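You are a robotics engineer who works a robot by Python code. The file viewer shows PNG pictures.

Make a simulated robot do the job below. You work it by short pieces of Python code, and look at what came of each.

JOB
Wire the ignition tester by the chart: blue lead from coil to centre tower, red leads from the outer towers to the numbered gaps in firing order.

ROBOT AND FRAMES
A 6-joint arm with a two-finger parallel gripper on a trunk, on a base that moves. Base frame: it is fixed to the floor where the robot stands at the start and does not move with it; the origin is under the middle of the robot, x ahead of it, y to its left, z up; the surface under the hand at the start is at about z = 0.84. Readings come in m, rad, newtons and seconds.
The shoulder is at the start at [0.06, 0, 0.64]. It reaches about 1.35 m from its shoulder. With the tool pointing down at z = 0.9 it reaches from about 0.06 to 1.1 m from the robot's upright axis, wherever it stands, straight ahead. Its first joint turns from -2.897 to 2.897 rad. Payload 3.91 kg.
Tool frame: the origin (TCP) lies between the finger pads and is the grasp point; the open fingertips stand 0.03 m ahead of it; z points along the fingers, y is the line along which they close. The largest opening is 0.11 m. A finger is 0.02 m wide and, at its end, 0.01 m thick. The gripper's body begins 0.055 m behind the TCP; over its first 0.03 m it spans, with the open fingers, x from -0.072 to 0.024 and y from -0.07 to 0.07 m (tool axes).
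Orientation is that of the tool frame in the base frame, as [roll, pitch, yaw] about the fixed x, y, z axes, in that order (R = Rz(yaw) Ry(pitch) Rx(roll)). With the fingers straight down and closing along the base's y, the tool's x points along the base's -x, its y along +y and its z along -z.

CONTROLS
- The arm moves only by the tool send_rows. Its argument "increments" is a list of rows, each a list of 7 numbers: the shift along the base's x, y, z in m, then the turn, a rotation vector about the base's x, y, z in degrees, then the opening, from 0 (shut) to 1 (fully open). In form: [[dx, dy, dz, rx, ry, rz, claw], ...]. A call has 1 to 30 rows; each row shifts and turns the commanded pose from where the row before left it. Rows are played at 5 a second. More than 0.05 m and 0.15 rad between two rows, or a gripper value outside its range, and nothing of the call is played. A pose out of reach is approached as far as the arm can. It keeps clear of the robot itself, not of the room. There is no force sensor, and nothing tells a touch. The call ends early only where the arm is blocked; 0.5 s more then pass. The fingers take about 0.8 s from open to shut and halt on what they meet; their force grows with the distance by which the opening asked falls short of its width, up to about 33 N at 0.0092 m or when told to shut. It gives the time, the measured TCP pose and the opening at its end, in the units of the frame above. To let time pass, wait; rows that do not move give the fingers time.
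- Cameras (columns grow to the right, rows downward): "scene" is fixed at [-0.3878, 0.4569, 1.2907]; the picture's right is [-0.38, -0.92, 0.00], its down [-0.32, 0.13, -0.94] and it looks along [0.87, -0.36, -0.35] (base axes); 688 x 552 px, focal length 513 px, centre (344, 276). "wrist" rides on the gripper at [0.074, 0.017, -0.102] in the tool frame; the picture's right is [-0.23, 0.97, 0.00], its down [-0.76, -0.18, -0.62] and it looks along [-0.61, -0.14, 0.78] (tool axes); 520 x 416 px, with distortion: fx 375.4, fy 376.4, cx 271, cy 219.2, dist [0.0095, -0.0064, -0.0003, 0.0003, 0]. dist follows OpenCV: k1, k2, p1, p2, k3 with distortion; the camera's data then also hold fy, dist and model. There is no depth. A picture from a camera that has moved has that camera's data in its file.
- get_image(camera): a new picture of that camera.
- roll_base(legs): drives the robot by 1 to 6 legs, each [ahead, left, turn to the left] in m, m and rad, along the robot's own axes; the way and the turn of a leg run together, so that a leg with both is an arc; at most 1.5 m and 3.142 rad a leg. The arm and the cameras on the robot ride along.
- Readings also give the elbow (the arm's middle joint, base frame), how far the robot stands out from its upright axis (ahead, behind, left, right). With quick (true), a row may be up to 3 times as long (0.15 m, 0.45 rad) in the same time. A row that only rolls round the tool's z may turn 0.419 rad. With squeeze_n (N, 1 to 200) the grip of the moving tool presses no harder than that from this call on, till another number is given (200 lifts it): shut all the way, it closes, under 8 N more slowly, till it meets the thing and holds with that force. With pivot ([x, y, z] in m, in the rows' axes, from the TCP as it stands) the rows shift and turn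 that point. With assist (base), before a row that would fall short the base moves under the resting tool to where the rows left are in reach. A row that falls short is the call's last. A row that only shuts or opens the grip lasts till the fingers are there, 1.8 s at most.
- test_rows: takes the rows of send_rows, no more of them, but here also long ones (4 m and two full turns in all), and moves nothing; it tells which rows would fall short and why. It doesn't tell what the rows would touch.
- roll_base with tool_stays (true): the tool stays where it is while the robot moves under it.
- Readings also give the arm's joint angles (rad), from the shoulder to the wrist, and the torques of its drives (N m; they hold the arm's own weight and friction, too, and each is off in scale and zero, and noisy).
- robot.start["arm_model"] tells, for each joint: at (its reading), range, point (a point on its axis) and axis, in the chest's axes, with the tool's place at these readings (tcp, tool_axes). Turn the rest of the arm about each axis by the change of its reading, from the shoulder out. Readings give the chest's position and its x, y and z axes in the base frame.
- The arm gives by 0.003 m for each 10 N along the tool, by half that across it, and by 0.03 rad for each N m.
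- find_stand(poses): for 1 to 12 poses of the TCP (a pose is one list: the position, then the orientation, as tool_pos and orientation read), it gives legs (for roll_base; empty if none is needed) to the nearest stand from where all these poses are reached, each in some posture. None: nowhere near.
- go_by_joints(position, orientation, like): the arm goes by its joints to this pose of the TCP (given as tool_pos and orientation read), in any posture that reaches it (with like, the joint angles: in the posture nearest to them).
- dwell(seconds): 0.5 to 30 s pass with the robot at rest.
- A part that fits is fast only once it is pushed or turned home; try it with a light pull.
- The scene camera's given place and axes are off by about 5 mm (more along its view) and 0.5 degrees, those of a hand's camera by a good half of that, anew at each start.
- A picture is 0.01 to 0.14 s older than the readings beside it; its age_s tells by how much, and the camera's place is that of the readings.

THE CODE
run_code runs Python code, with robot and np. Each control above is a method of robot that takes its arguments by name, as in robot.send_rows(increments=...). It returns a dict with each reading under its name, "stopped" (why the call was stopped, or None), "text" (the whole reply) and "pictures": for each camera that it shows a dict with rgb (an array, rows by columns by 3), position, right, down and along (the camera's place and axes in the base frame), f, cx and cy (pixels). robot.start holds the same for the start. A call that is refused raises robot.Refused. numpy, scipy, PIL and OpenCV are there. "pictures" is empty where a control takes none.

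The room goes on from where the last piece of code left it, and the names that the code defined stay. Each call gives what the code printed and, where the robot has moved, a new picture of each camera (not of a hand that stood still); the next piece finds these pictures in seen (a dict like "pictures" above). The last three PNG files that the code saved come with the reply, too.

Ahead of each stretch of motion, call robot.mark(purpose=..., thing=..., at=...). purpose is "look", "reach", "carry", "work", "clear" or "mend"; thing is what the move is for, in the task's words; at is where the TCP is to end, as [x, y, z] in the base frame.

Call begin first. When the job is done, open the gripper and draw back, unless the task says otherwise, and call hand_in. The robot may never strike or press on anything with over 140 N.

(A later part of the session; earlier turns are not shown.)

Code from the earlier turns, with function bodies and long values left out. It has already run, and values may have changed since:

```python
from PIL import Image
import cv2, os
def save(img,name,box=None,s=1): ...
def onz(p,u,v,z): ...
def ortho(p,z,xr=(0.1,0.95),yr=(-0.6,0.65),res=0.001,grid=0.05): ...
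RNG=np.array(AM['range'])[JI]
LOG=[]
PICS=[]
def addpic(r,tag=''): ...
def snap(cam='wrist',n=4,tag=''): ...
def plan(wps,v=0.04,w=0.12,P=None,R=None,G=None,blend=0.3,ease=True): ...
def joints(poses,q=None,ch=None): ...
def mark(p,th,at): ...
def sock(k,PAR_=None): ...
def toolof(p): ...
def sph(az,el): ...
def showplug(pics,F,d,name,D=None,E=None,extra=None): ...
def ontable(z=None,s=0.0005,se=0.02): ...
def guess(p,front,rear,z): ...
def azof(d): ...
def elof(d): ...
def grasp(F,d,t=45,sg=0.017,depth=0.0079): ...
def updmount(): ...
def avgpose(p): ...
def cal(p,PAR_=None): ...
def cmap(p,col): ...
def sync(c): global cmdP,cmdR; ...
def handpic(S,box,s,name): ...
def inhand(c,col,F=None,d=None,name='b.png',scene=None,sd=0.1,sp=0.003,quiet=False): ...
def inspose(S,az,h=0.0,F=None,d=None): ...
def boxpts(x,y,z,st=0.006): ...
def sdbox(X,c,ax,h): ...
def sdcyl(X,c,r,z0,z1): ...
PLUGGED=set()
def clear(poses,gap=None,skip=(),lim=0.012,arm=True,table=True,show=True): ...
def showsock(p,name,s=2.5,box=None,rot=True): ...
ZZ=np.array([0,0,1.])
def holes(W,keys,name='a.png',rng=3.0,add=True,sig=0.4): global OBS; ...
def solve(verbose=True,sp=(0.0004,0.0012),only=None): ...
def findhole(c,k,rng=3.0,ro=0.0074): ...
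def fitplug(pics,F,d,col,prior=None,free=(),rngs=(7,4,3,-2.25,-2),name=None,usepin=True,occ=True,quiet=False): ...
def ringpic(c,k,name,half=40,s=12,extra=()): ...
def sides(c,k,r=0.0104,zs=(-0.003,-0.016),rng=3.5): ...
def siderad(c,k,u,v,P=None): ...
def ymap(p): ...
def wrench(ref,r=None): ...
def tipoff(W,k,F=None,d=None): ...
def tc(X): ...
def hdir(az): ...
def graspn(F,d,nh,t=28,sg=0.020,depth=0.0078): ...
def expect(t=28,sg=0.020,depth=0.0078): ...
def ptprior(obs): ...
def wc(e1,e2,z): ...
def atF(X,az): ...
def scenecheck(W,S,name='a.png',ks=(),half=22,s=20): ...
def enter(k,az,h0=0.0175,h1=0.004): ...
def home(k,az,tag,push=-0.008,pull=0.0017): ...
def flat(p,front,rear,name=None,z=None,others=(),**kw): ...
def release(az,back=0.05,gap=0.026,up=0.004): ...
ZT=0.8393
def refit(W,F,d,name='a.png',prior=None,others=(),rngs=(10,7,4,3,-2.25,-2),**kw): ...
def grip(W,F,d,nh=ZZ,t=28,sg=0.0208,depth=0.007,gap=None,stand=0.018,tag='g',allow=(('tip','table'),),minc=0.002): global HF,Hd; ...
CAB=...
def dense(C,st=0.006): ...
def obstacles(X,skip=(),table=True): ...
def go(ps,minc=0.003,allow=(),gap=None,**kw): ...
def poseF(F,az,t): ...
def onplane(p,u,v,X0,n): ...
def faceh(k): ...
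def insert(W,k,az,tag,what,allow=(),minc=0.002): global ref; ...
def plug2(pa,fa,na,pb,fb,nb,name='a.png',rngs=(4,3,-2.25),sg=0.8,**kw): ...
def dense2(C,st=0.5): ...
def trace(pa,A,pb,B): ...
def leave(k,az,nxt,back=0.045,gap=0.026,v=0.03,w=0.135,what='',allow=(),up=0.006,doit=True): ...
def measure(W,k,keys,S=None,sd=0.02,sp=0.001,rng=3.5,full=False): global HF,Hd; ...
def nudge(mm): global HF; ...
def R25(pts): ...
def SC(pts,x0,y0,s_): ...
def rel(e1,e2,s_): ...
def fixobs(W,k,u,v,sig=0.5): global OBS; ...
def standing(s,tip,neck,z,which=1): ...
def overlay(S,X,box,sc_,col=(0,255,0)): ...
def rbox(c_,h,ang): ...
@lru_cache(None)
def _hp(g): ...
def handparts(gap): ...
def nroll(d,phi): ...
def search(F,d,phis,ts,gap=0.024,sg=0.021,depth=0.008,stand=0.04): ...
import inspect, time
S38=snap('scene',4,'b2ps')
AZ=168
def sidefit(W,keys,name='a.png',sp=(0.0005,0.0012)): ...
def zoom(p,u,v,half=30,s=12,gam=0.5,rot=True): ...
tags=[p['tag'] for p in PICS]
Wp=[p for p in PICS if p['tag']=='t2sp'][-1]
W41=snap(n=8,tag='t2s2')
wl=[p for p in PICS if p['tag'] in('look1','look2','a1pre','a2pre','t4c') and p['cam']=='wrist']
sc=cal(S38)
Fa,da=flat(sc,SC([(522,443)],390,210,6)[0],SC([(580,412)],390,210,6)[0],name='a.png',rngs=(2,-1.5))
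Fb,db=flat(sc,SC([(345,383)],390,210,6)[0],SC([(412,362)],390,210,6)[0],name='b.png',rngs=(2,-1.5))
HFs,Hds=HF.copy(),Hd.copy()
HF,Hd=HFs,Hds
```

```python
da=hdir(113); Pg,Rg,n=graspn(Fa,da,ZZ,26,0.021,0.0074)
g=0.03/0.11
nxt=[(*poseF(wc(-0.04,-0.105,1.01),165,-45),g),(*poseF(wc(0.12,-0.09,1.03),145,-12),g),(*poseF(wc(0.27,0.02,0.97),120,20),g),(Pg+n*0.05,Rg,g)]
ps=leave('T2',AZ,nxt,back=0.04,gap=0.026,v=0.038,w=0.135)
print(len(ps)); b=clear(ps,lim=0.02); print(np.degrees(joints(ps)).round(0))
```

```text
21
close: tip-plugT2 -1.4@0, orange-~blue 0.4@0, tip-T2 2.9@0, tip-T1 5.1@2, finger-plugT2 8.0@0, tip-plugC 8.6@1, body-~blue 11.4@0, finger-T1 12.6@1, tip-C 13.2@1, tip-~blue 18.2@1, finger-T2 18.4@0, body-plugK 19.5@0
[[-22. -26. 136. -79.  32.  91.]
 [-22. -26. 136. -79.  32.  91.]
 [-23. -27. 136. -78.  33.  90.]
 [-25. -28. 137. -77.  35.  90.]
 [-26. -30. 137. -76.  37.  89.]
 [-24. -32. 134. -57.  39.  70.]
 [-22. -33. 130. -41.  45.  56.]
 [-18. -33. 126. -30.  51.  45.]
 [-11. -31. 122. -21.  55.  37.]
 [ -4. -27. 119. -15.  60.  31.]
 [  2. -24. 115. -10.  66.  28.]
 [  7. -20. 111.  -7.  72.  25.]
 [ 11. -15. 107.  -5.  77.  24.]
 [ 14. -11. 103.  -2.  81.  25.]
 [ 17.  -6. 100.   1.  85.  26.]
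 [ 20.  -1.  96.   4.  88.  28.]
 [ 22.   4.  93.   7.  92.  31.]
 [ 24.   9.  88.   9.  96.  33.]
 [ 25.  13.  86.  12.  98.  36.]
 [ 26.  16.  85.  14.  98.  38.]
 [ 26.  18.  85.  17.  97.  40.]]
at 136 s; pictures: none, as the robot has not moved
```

```python
mark('clear','red plug in the third tower',ps[4][0])
# one flowing call; the reach mark is set at the split
go(ps[:6],allow=[('tip','plugT2'),('tip','T2')])
mark('reach','red lead for gap 5',Pg)
go(ps[6:])
W42=snap(tag='d1p'); S42=snap('scene',6,'d1ps')
Fa2,da2=refit(W42,Fa,da,rngs=(16,10,7,4,3,-2.25,-2)); print(Fa2-Fa)
save(S42['rgb'],'b.png',(240,110,620,400),3.5)
```

```text
close: tip-plugT2 -1.4@0, orange-~blue 0.4@0, tip-T2 2.9@0, tip-T1 5.1@2, finger-plugT2 8.0@0, tip-plugC 8.6@1, body-~blue 11.4@0
t 138.5 stopped None pos [0.2749 0.0731 1.0014] err mm [-0.2 -0.1  1.5] rot err deg [-0.16  0.02 -0.12] gap 0.0271 q [-25. -32. 133. -57.  40.  70.]
close: 
t 142.0 stopped None pos [ 0.5125 -0.2573  0.9222] err mm [-0.7 -0.1  1. ] rot err deg [-0.05  0.01  0.4 ] gap 0.0301 q [26. 17. 86. 17. 96. 39.]
plug F [ 0.5027 -0.2357  0.8477] d [-0.4379  0.899  -0.0058] az 116.0 el -0.3 n 182 rms 0.21 {}
[-0.0007 -0.0014 -0.0001]
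at 142 s; pictures: scene, wrist, a.png, b.png
```

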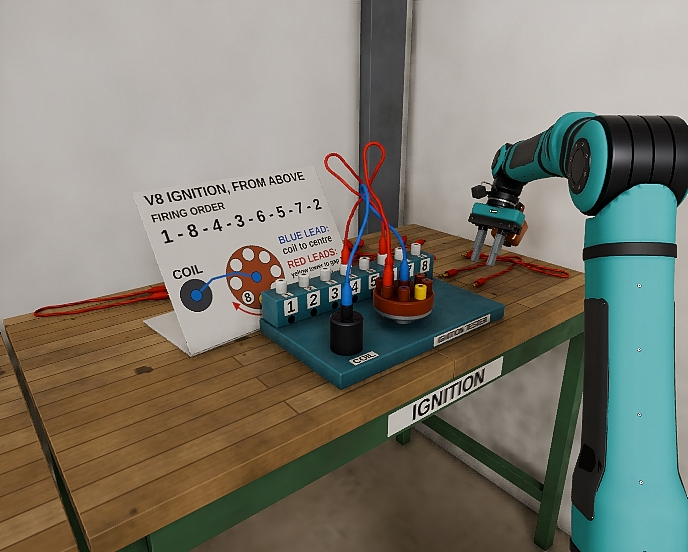

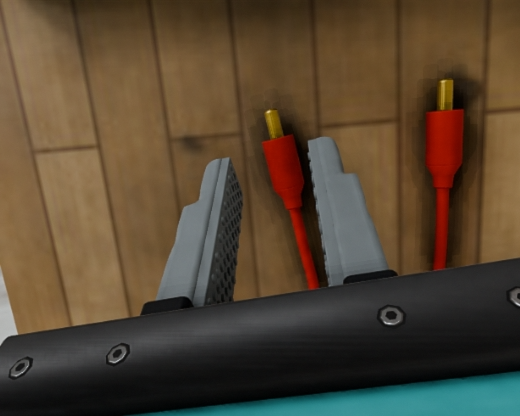

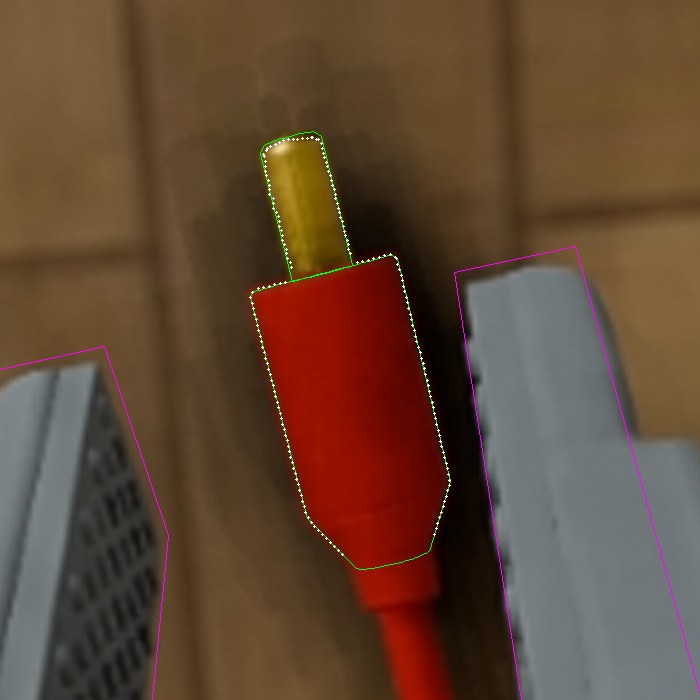

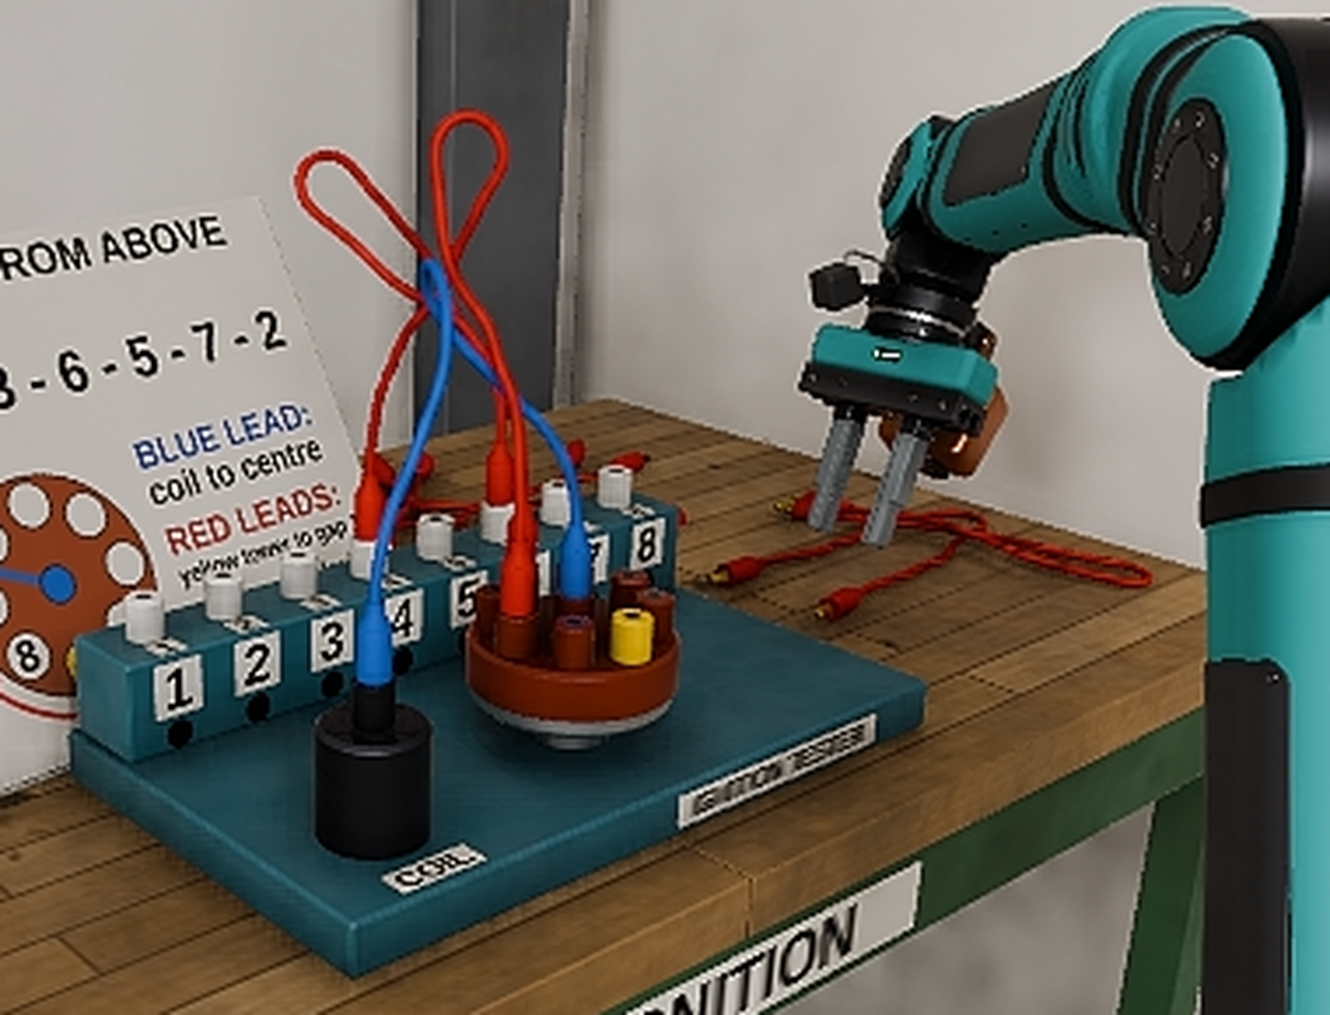

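```python
sc=cal(S42); Xc=onz(sc,512.9,260.6,ZT+0.009); print('crossing',Xc,np.linalg.norm((Xc-Fa2)[:2]))
Fb2,db2=flat(cal(W42),(444,110),(443,185),name='a.png'); print(tc(Fb2))
W43=grip(W42,Fa2,da2,t=26,sg=0.0211,depth=0.0074,tag='d1g',minc=0.002)
```

```text
crossing [ 0.6026 -0.4196  0.8483] 0.20922778719593924
plug F [ 0.5819 -0.206   0.8476] d [-0.2779  0.9606 -0.0017] az 106.1 el -0.1 n 193 rms 0.23 {}
[ 0.291  0.142 -0.103]
sync [-0.8 -0.6  1.2] [-0.11 -0.06  0.38]
close: tip-table 1.1@5
t 144.0 stopped None pos [ 0.5136 -0.2587  0.8705] err mm [-0.  -0.6 -0.8] rot err deg [-0.01  0.03 -0.45] gap 0.0154 q [26. 19. 89. 16. 92. 36.]
force [1.3 0.9 2.1]
expect [0.0122 0.     0.0321]
plug F [ 0.5026 -0.2358  0.8467] d [-0.4316  0.9012  0.0388] az 115.6 el 2.2 n 111 rms 0.22 {}
in hand F [ 0.0121 -0.0002  0.0334] d [ 0.9172 -0.0001  0.3984] angle 23.5 tip [ 0.0258 -0.0002  0.0394]
at 144 s; pictures: scene, wrist, a.png, b.png
```

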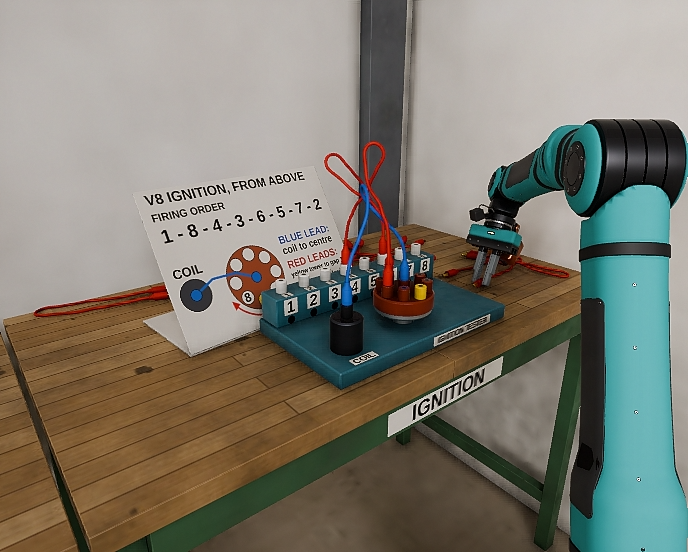

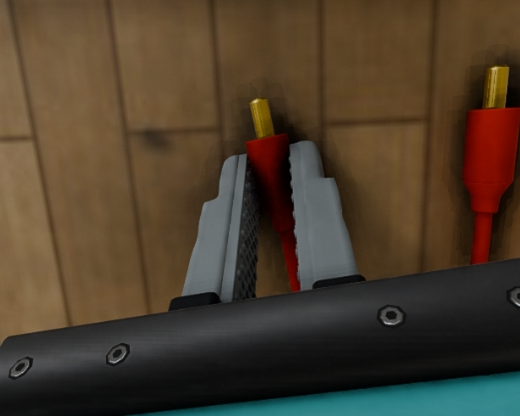

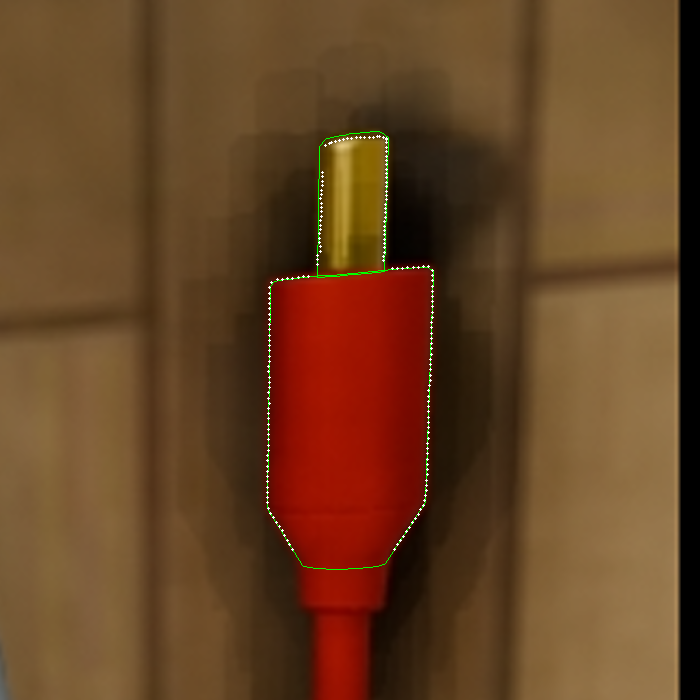

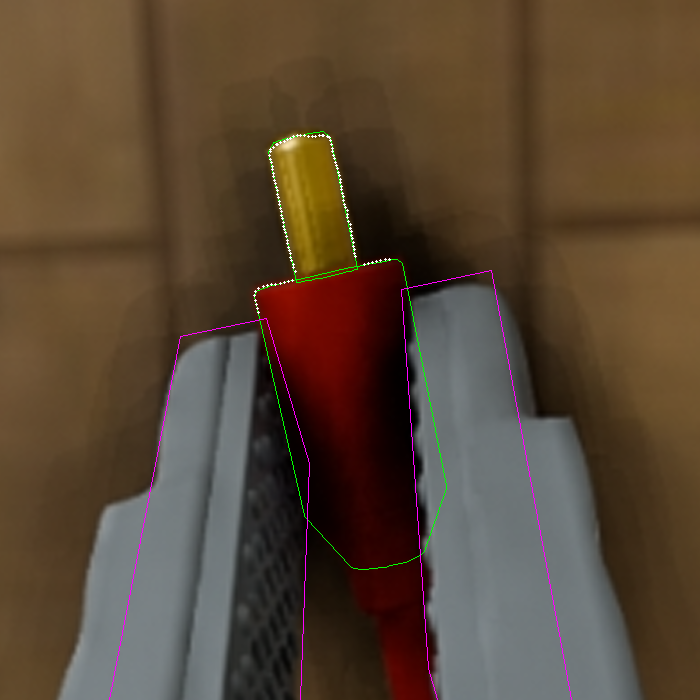

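```python
def ontab_inhand(W):
    global HF,Hd
    c=cal(W); Pt,Rt=toolof(c)
    Fw,dw=refit(W,Pt+Rt@HF,Rt@Hd,prior=ontable(ZT,s=0.0003,se=0.008),rngs=(3,-2.25,-2),name=None)
    HF,Hd=Rt.T@(Fw-Pt),Rt.T@dw; Hd[1]*=0.3; Hd/=np.linalg.norm(Hd); print('in hand',HF,Hd,'angle %.1f'%np.degrees(np.arctan2(Hd[2],Hd[0])))
ontab_inhand(W43)
AZ=228
Ph,Rh=inspose(sock('G5'),AZ,0.03)
wps=[(*poseF(wc(0.275,0.057,0.88),118,22),0),(*poseF(wc(0.20,0.04,0.965),160,-5),0),(*poseF(wc(0.125,0.035,0.995),210,-45),0),(Ph+hdir(AZ)*0.055+[0,0,0.006],Rh,0),(Ph,Rh,0)]
ps=plan(wps,v=0.03,w=0.135)
print(len(ps)); b=clear(ps,lim=0.025); print(np.degrees(joints(ps)).round(0))
```

```text
plug F [ 0.5027 -0.2355  0.8477] d [-0.4386  0.8987  0.0021] az 116.0 el 0.1 n 108 rms 0.25 {}
in hand [ 0.0127 -0.      0.0326] [ 0.902  -0.0023  0.4318] angle 25.6
23
close: body-~X 6.3@22, finger-~X 12.7@22, tip-table 13.0@0, finger-plugG6 14.1@22, body-plugT4 14.6@22, tip-~X 19.4@22, tip-plugG6 19.7@21
[[ 25.  18.  89.  15.  92.  36.]
 [ 24.  16.  89.  13.  92.  36.]
 [ 22.  14.  90.  11.  90.  32.]
 [ 21.  12.  91.   8.  88.  27.]
 [ 19.   9.  92.   6.  86.  23.]
 [ 18.   7.  93.   4.  84.  18.]
 [ 16.   5.  94.   2.  81.  14.]
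 [ 14.   3.  96.   0.  79.   9.]
 [ 14.   1.  97.   0.  75.   4.]
 [ 14.  -2.  99.   3.  71.  -2.]
 [ 14.  -4. 102.   6.  66.  -9.]
 [ 15.  -6. 104.  10.  63. -17.]
 [ 16.  -8. 106.  15.  59. -26.]
 [ 16.  -9. 108.  21.  57. -35.]
 [ 17. -10. 110.  27.  55. -45.]
 [ 18. -12. 111.  34.  54. -56.]
 [ 19. -12. 113.  41.  54. -66.]
 [ 19. -12. 114.  50.  55. -75.]
 [ 19. -11. 116.  58.  56. -84.]
 [ 18.  -9. 117.  66.  58. -93.]
 [ 16.  -8. 117.  71.  59. -97.]
 [ 13.  -6. 116.  72.  56. -97.]
 [ 12.  -6. 115.  72.  55. -97.]]
at 144 s; pictures: none, as the robot has not moved
```

```python
mark('carry','red lead to gap 5',inspose(sock('G5'),AZ,0)[0])
go(ps)
W44=snap(tag='g5h'); S44=snap('scene',6,'g5hs')
showsock(cal(W44),'a.png',s=2.5,rot=True)
save(S44['rgb'],'b.png',(280,110,620,400),4)
```

```text
close: body-~X 6.3@22
t 149.1 stopped None pos [0.4892 0.0321 1.0033] err mm [-0.5  0.8 -0.4] rot err deg [ 0.22  0.18 -0.01] gap 0.0154 q [ 12.  -6. 115.  72.  55. -97.]
at 150 s; pictures: scene, wrist, a.png, b.png
```

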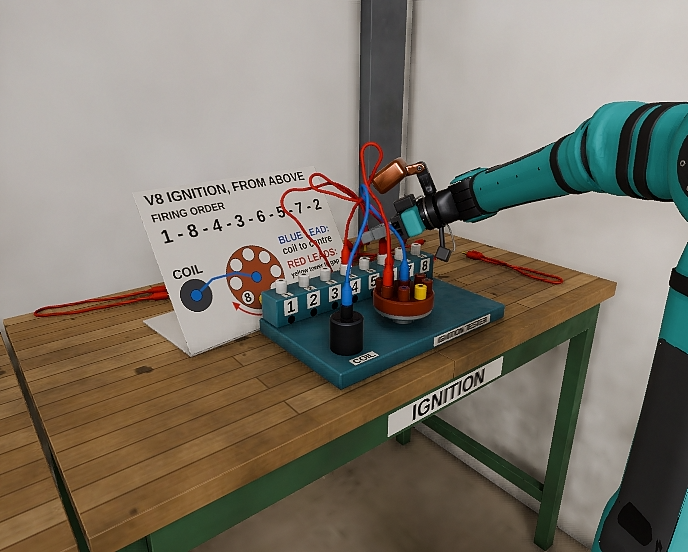

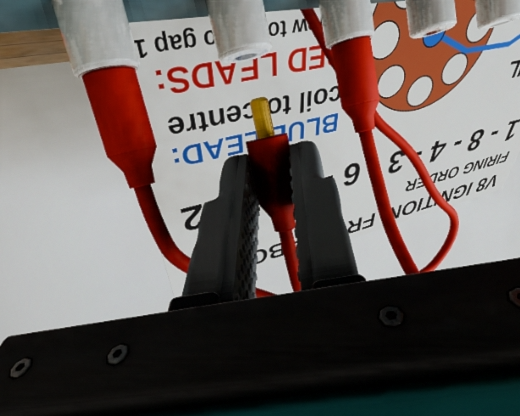

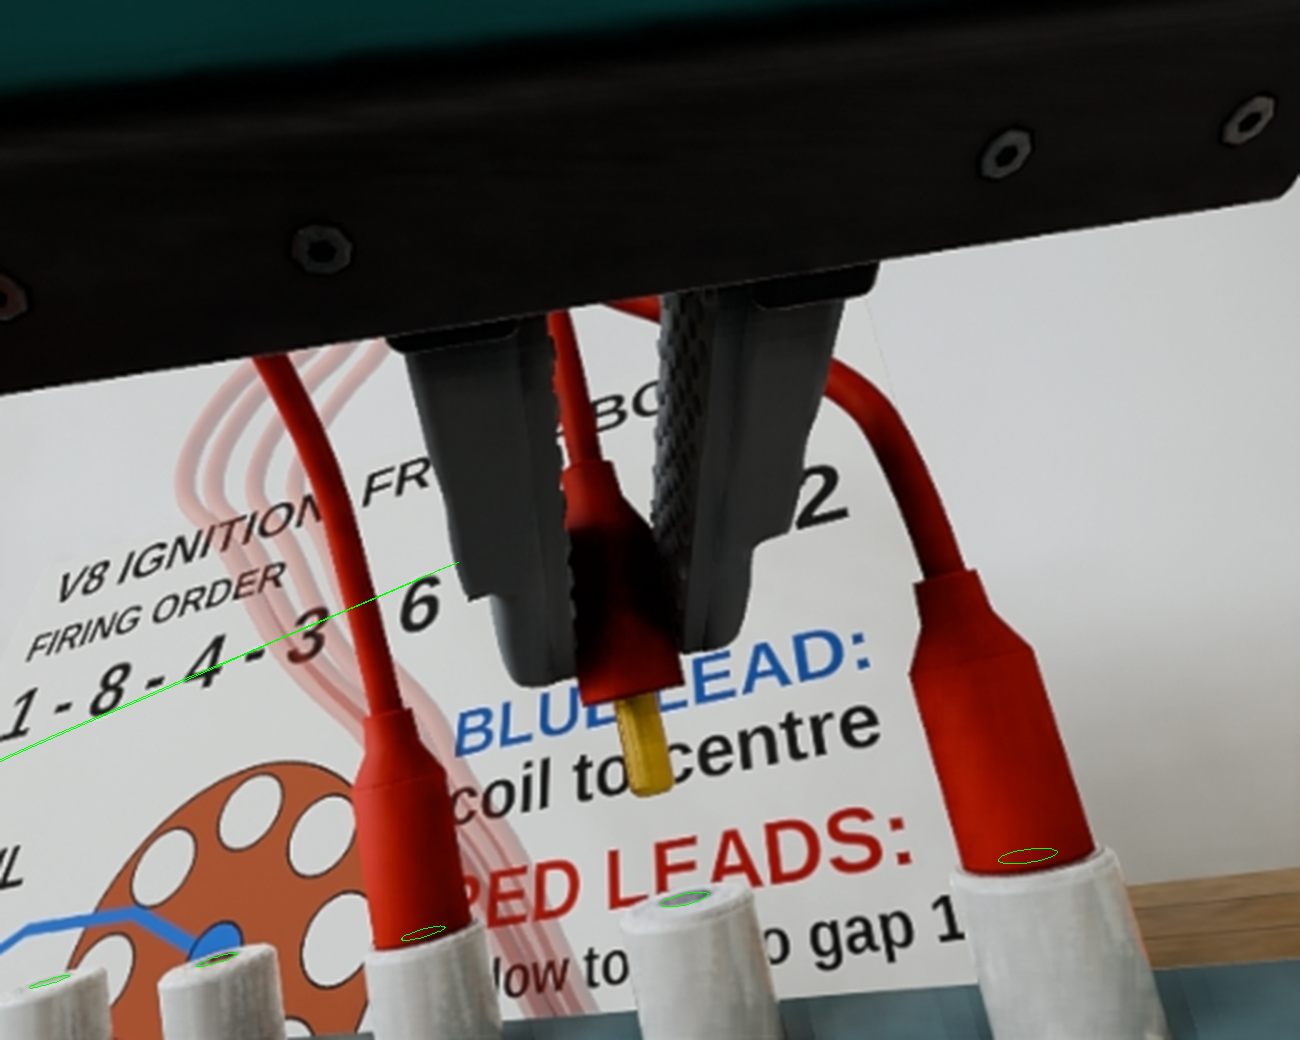

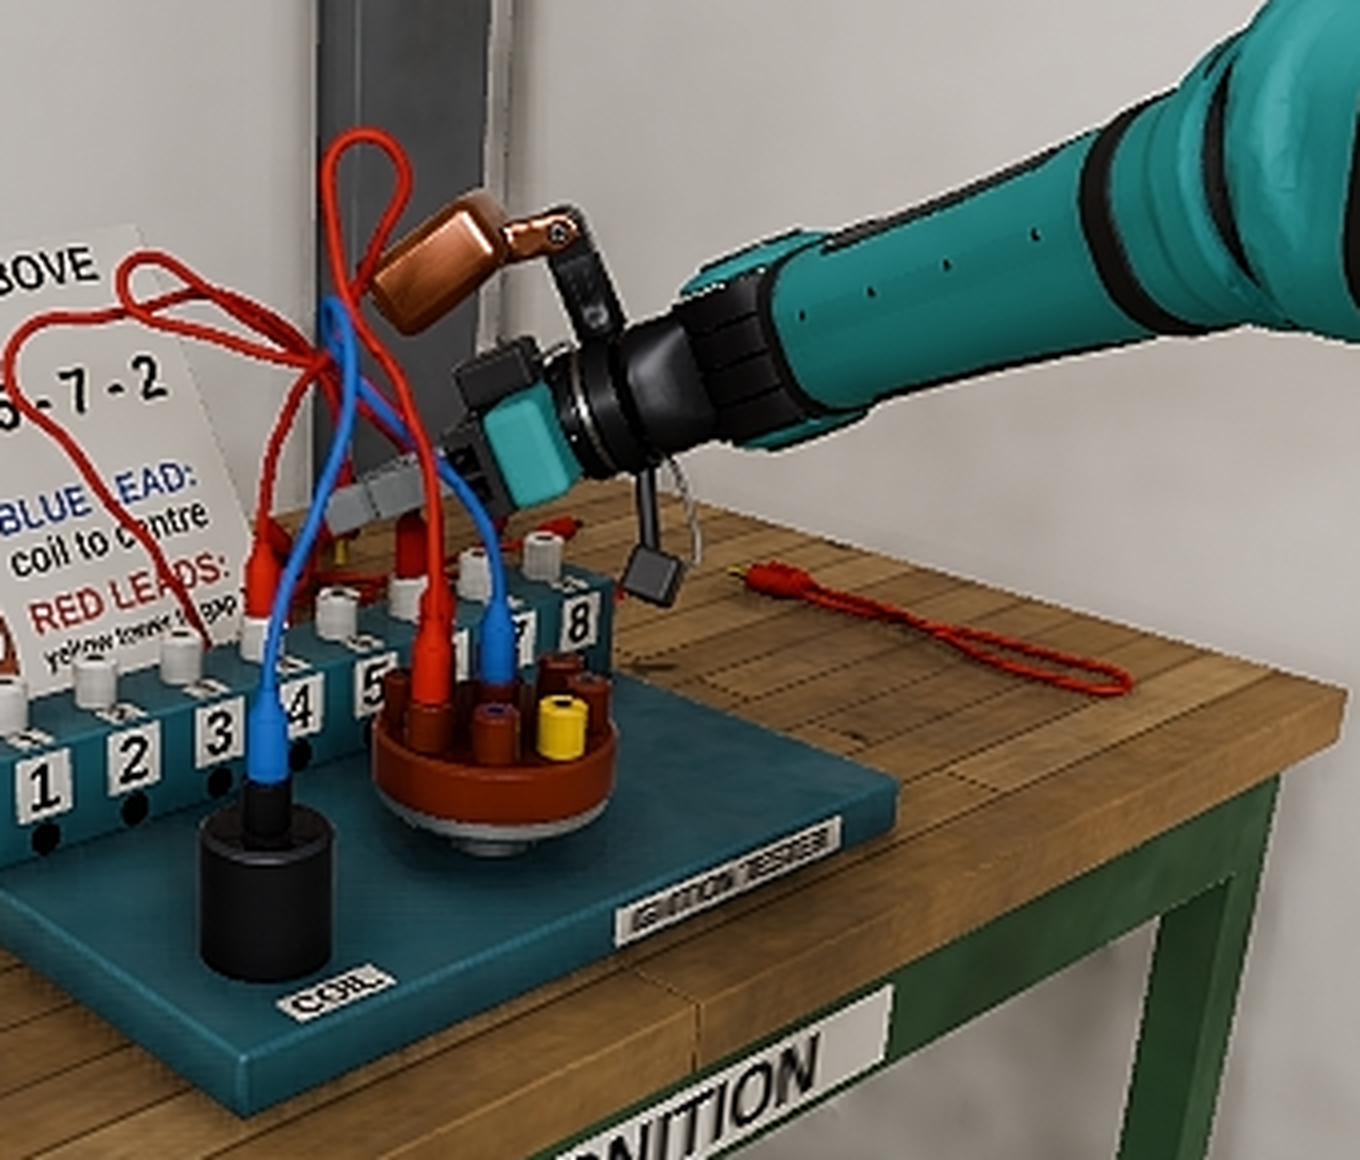

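```python
ims=[]
for i in range(3):
    s=robot.get_image(camera='scene')['pictures']['scene']; w=robot.get_image(camera='wrist')['pictures']['wrist']
    ims.append((s,w)); time.sleep(0.4)
Image.fromarray(np.hstack([cv2.resize(s['rgb'][130:310,260:420],None,fx=3,fy=3,interpolation=cv2.INTER_CUBIC) for s,w in ims])).save('a.png')
Image.fromarray(np.hstack([w['rgb'][::-1,::-1] for s,w in ims])).save('b.png')
```

```text
at 150 s; pictures: a.png, b.png
```

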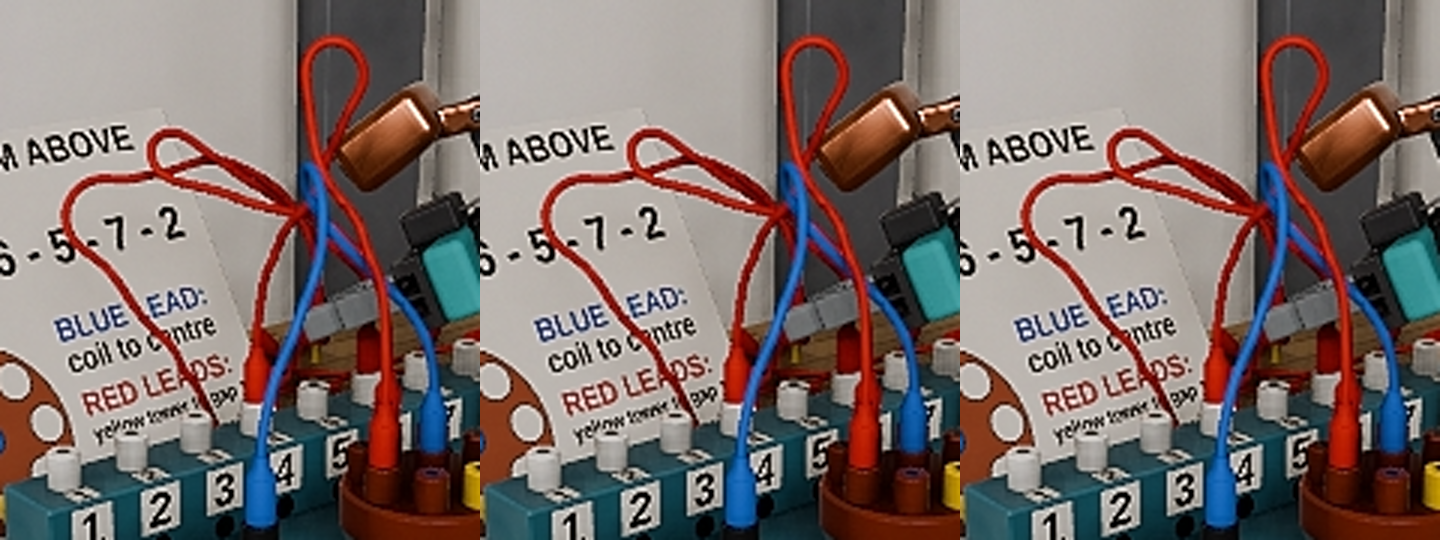

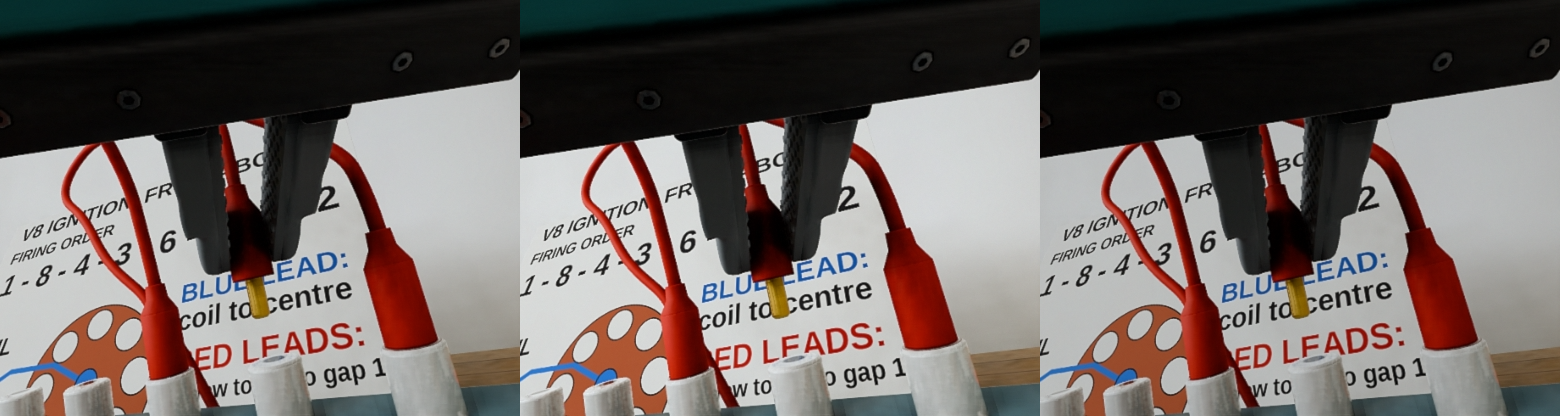

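```python
wps=[(Ph+hdir(AZ)*0.055+[0,0,0.008],Rh,0),(*poseF(wc(0.13,0.04,1.005),205,-42),0),(*poseF(wc(0.215,0.055,1.01),155,-3),0),(*poseF(wc(0.29,0.07,0.99),118,20),0)]
ps=plan(wps,v=0.025,w=0.12)
print(len(ps)); 
mark('mend','red lead whose free end fell behind the gap bar',ps[-1][0])
go(ps)
time.sleep(1.0)
W45=snap(n=2,tag='dx1'); S45=snap('scene',2,'dx1s')
save(S45['rgb'],'b.png',(260,110,620,400),4)
```

```text
24
close: 
t 155.3 stopped None pos [ 0.5236 -0.2461  1.0175] err mm [ 0.1 -0.4  1.2] rot err deg [ 0.11 -0.22 -0.06] gap 0.0154 q [ 24.  16.  77.  13. 102.  39.]
at 155 s; pictures: scene, wrist, b.png
```

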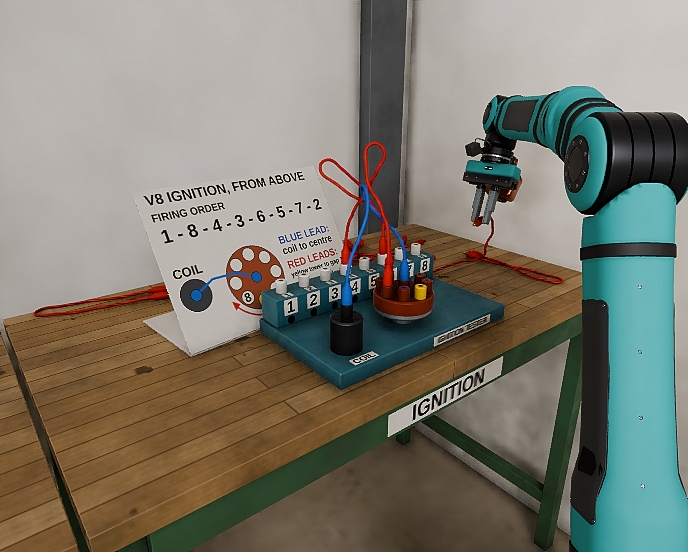

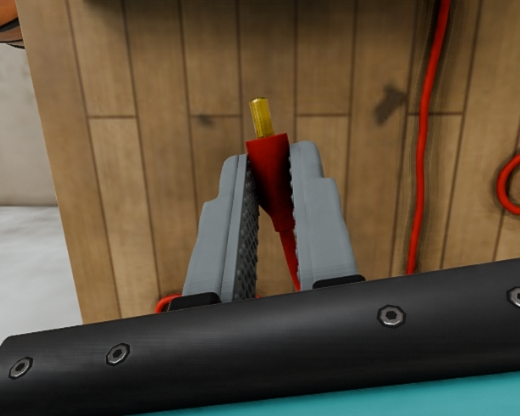

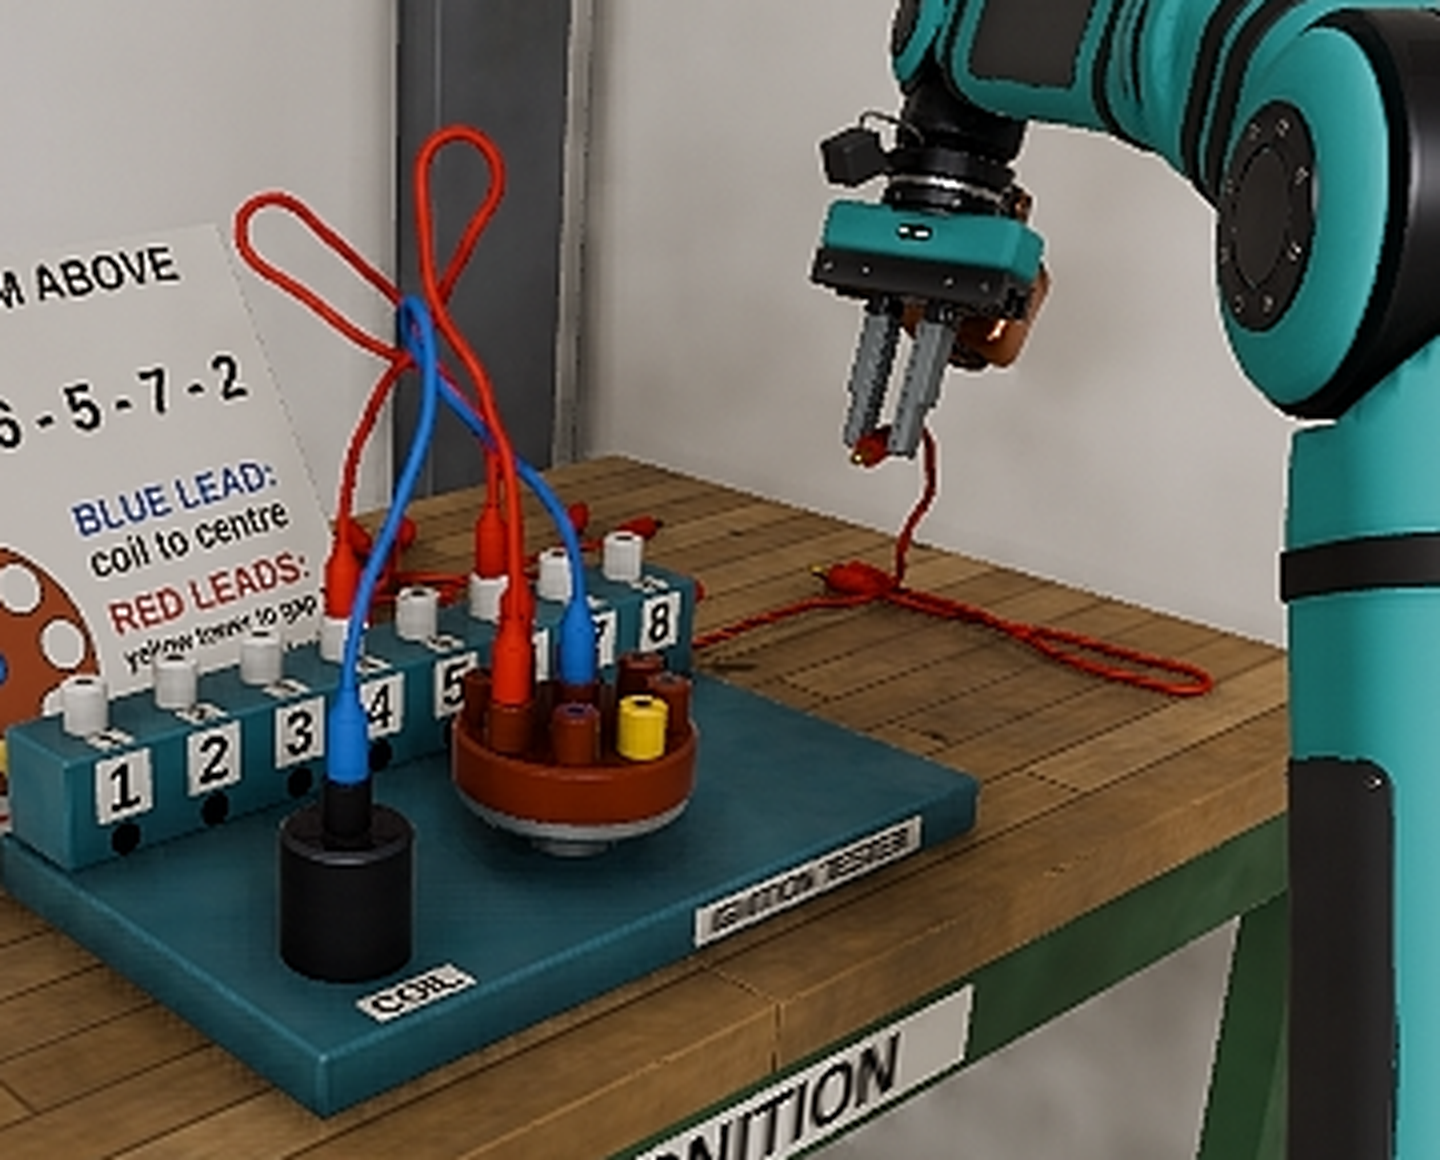

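```python
sel=[p for p in PICS if p['cam']=='scene' and p['tag'] in('a1c','a1c2','g6b','g6c','a2pre','b1c','g4a','g4b')]
print([(PICS.index(p) if False else [i for i,q in enumerate(PICS) if q is p][0],p['tag']) for p in sel])
rows=[np.hstack([p['rgb'][60:440,0:460] for p in (sel+sel)[i:i+3]]) for i in range(0,9,3)]
Image.fromarray(np.vstack(rows)).save('a.png')
o=ortho(cal(S38),ZT+0.003,xr=(0.4,0.8),yr=(-0.58,-0.15),res=0.0005)
print(type(o)); (o if hasattr(o,'save') else Image.fromarray(o)).save('b.png')
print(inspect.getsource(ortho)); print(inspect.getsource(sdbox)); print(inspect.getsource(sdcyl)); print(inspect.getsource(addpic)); print(PICS[-2].keys())
```

```text
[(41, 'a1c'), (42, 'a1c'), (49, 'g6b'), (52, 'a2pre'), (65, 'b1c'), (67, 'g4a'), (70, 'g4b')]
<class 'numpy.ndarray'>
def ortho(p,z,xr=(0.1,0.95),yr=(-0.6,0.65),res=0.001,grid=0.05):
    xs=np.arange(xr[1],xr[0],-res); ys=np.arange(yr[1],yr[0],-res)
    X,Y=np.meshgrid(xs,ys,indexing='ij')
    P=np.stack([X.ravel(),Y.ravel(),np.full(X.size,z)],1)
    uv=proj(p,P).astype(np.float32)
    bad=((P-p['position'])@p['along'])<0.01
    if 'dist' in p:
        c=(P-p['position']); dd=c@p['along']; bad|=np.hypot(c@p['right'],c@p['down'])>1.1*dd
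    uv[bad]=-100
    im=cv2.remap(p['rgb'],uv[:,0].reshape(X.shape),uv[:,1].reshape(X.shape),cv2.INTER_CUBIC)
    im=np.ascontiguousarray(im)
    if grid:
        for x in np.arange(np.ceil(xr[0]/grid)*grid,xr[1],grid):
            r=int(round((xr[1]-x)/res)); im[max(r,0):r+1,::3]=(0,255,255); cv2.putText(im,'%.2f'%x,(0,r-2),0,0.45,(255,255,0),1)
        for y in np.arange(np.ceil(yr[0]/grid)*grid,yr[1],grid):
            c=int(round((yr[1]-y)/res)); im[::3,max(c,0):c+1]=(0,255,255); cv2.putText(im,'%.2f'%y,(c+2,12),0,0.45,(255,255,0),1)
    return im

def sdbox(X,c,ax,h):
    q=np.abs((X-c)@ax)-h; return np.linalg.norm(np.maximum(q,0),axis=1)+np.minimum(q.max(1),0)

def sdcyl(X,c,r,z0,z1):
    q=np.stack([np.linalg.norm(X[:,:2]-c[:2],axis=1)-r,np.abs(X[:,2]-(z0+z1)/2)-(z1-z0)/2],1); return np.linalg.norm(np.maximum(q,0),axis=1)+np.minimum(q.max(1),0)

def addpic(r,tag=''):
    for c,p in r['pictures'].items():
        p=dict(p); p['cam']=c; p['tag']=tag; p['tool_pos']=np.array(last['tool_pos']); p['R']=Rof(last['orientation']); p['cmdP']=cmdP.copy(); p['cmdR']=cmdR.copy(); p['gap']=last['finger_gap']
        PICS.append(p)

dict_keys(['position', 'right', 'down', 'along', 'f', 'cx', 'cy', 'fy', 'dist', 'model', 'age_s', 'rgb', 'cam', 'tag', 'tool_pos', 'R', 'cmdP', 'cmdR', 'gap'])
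at 155 s; pictures: a.png, b.png
```

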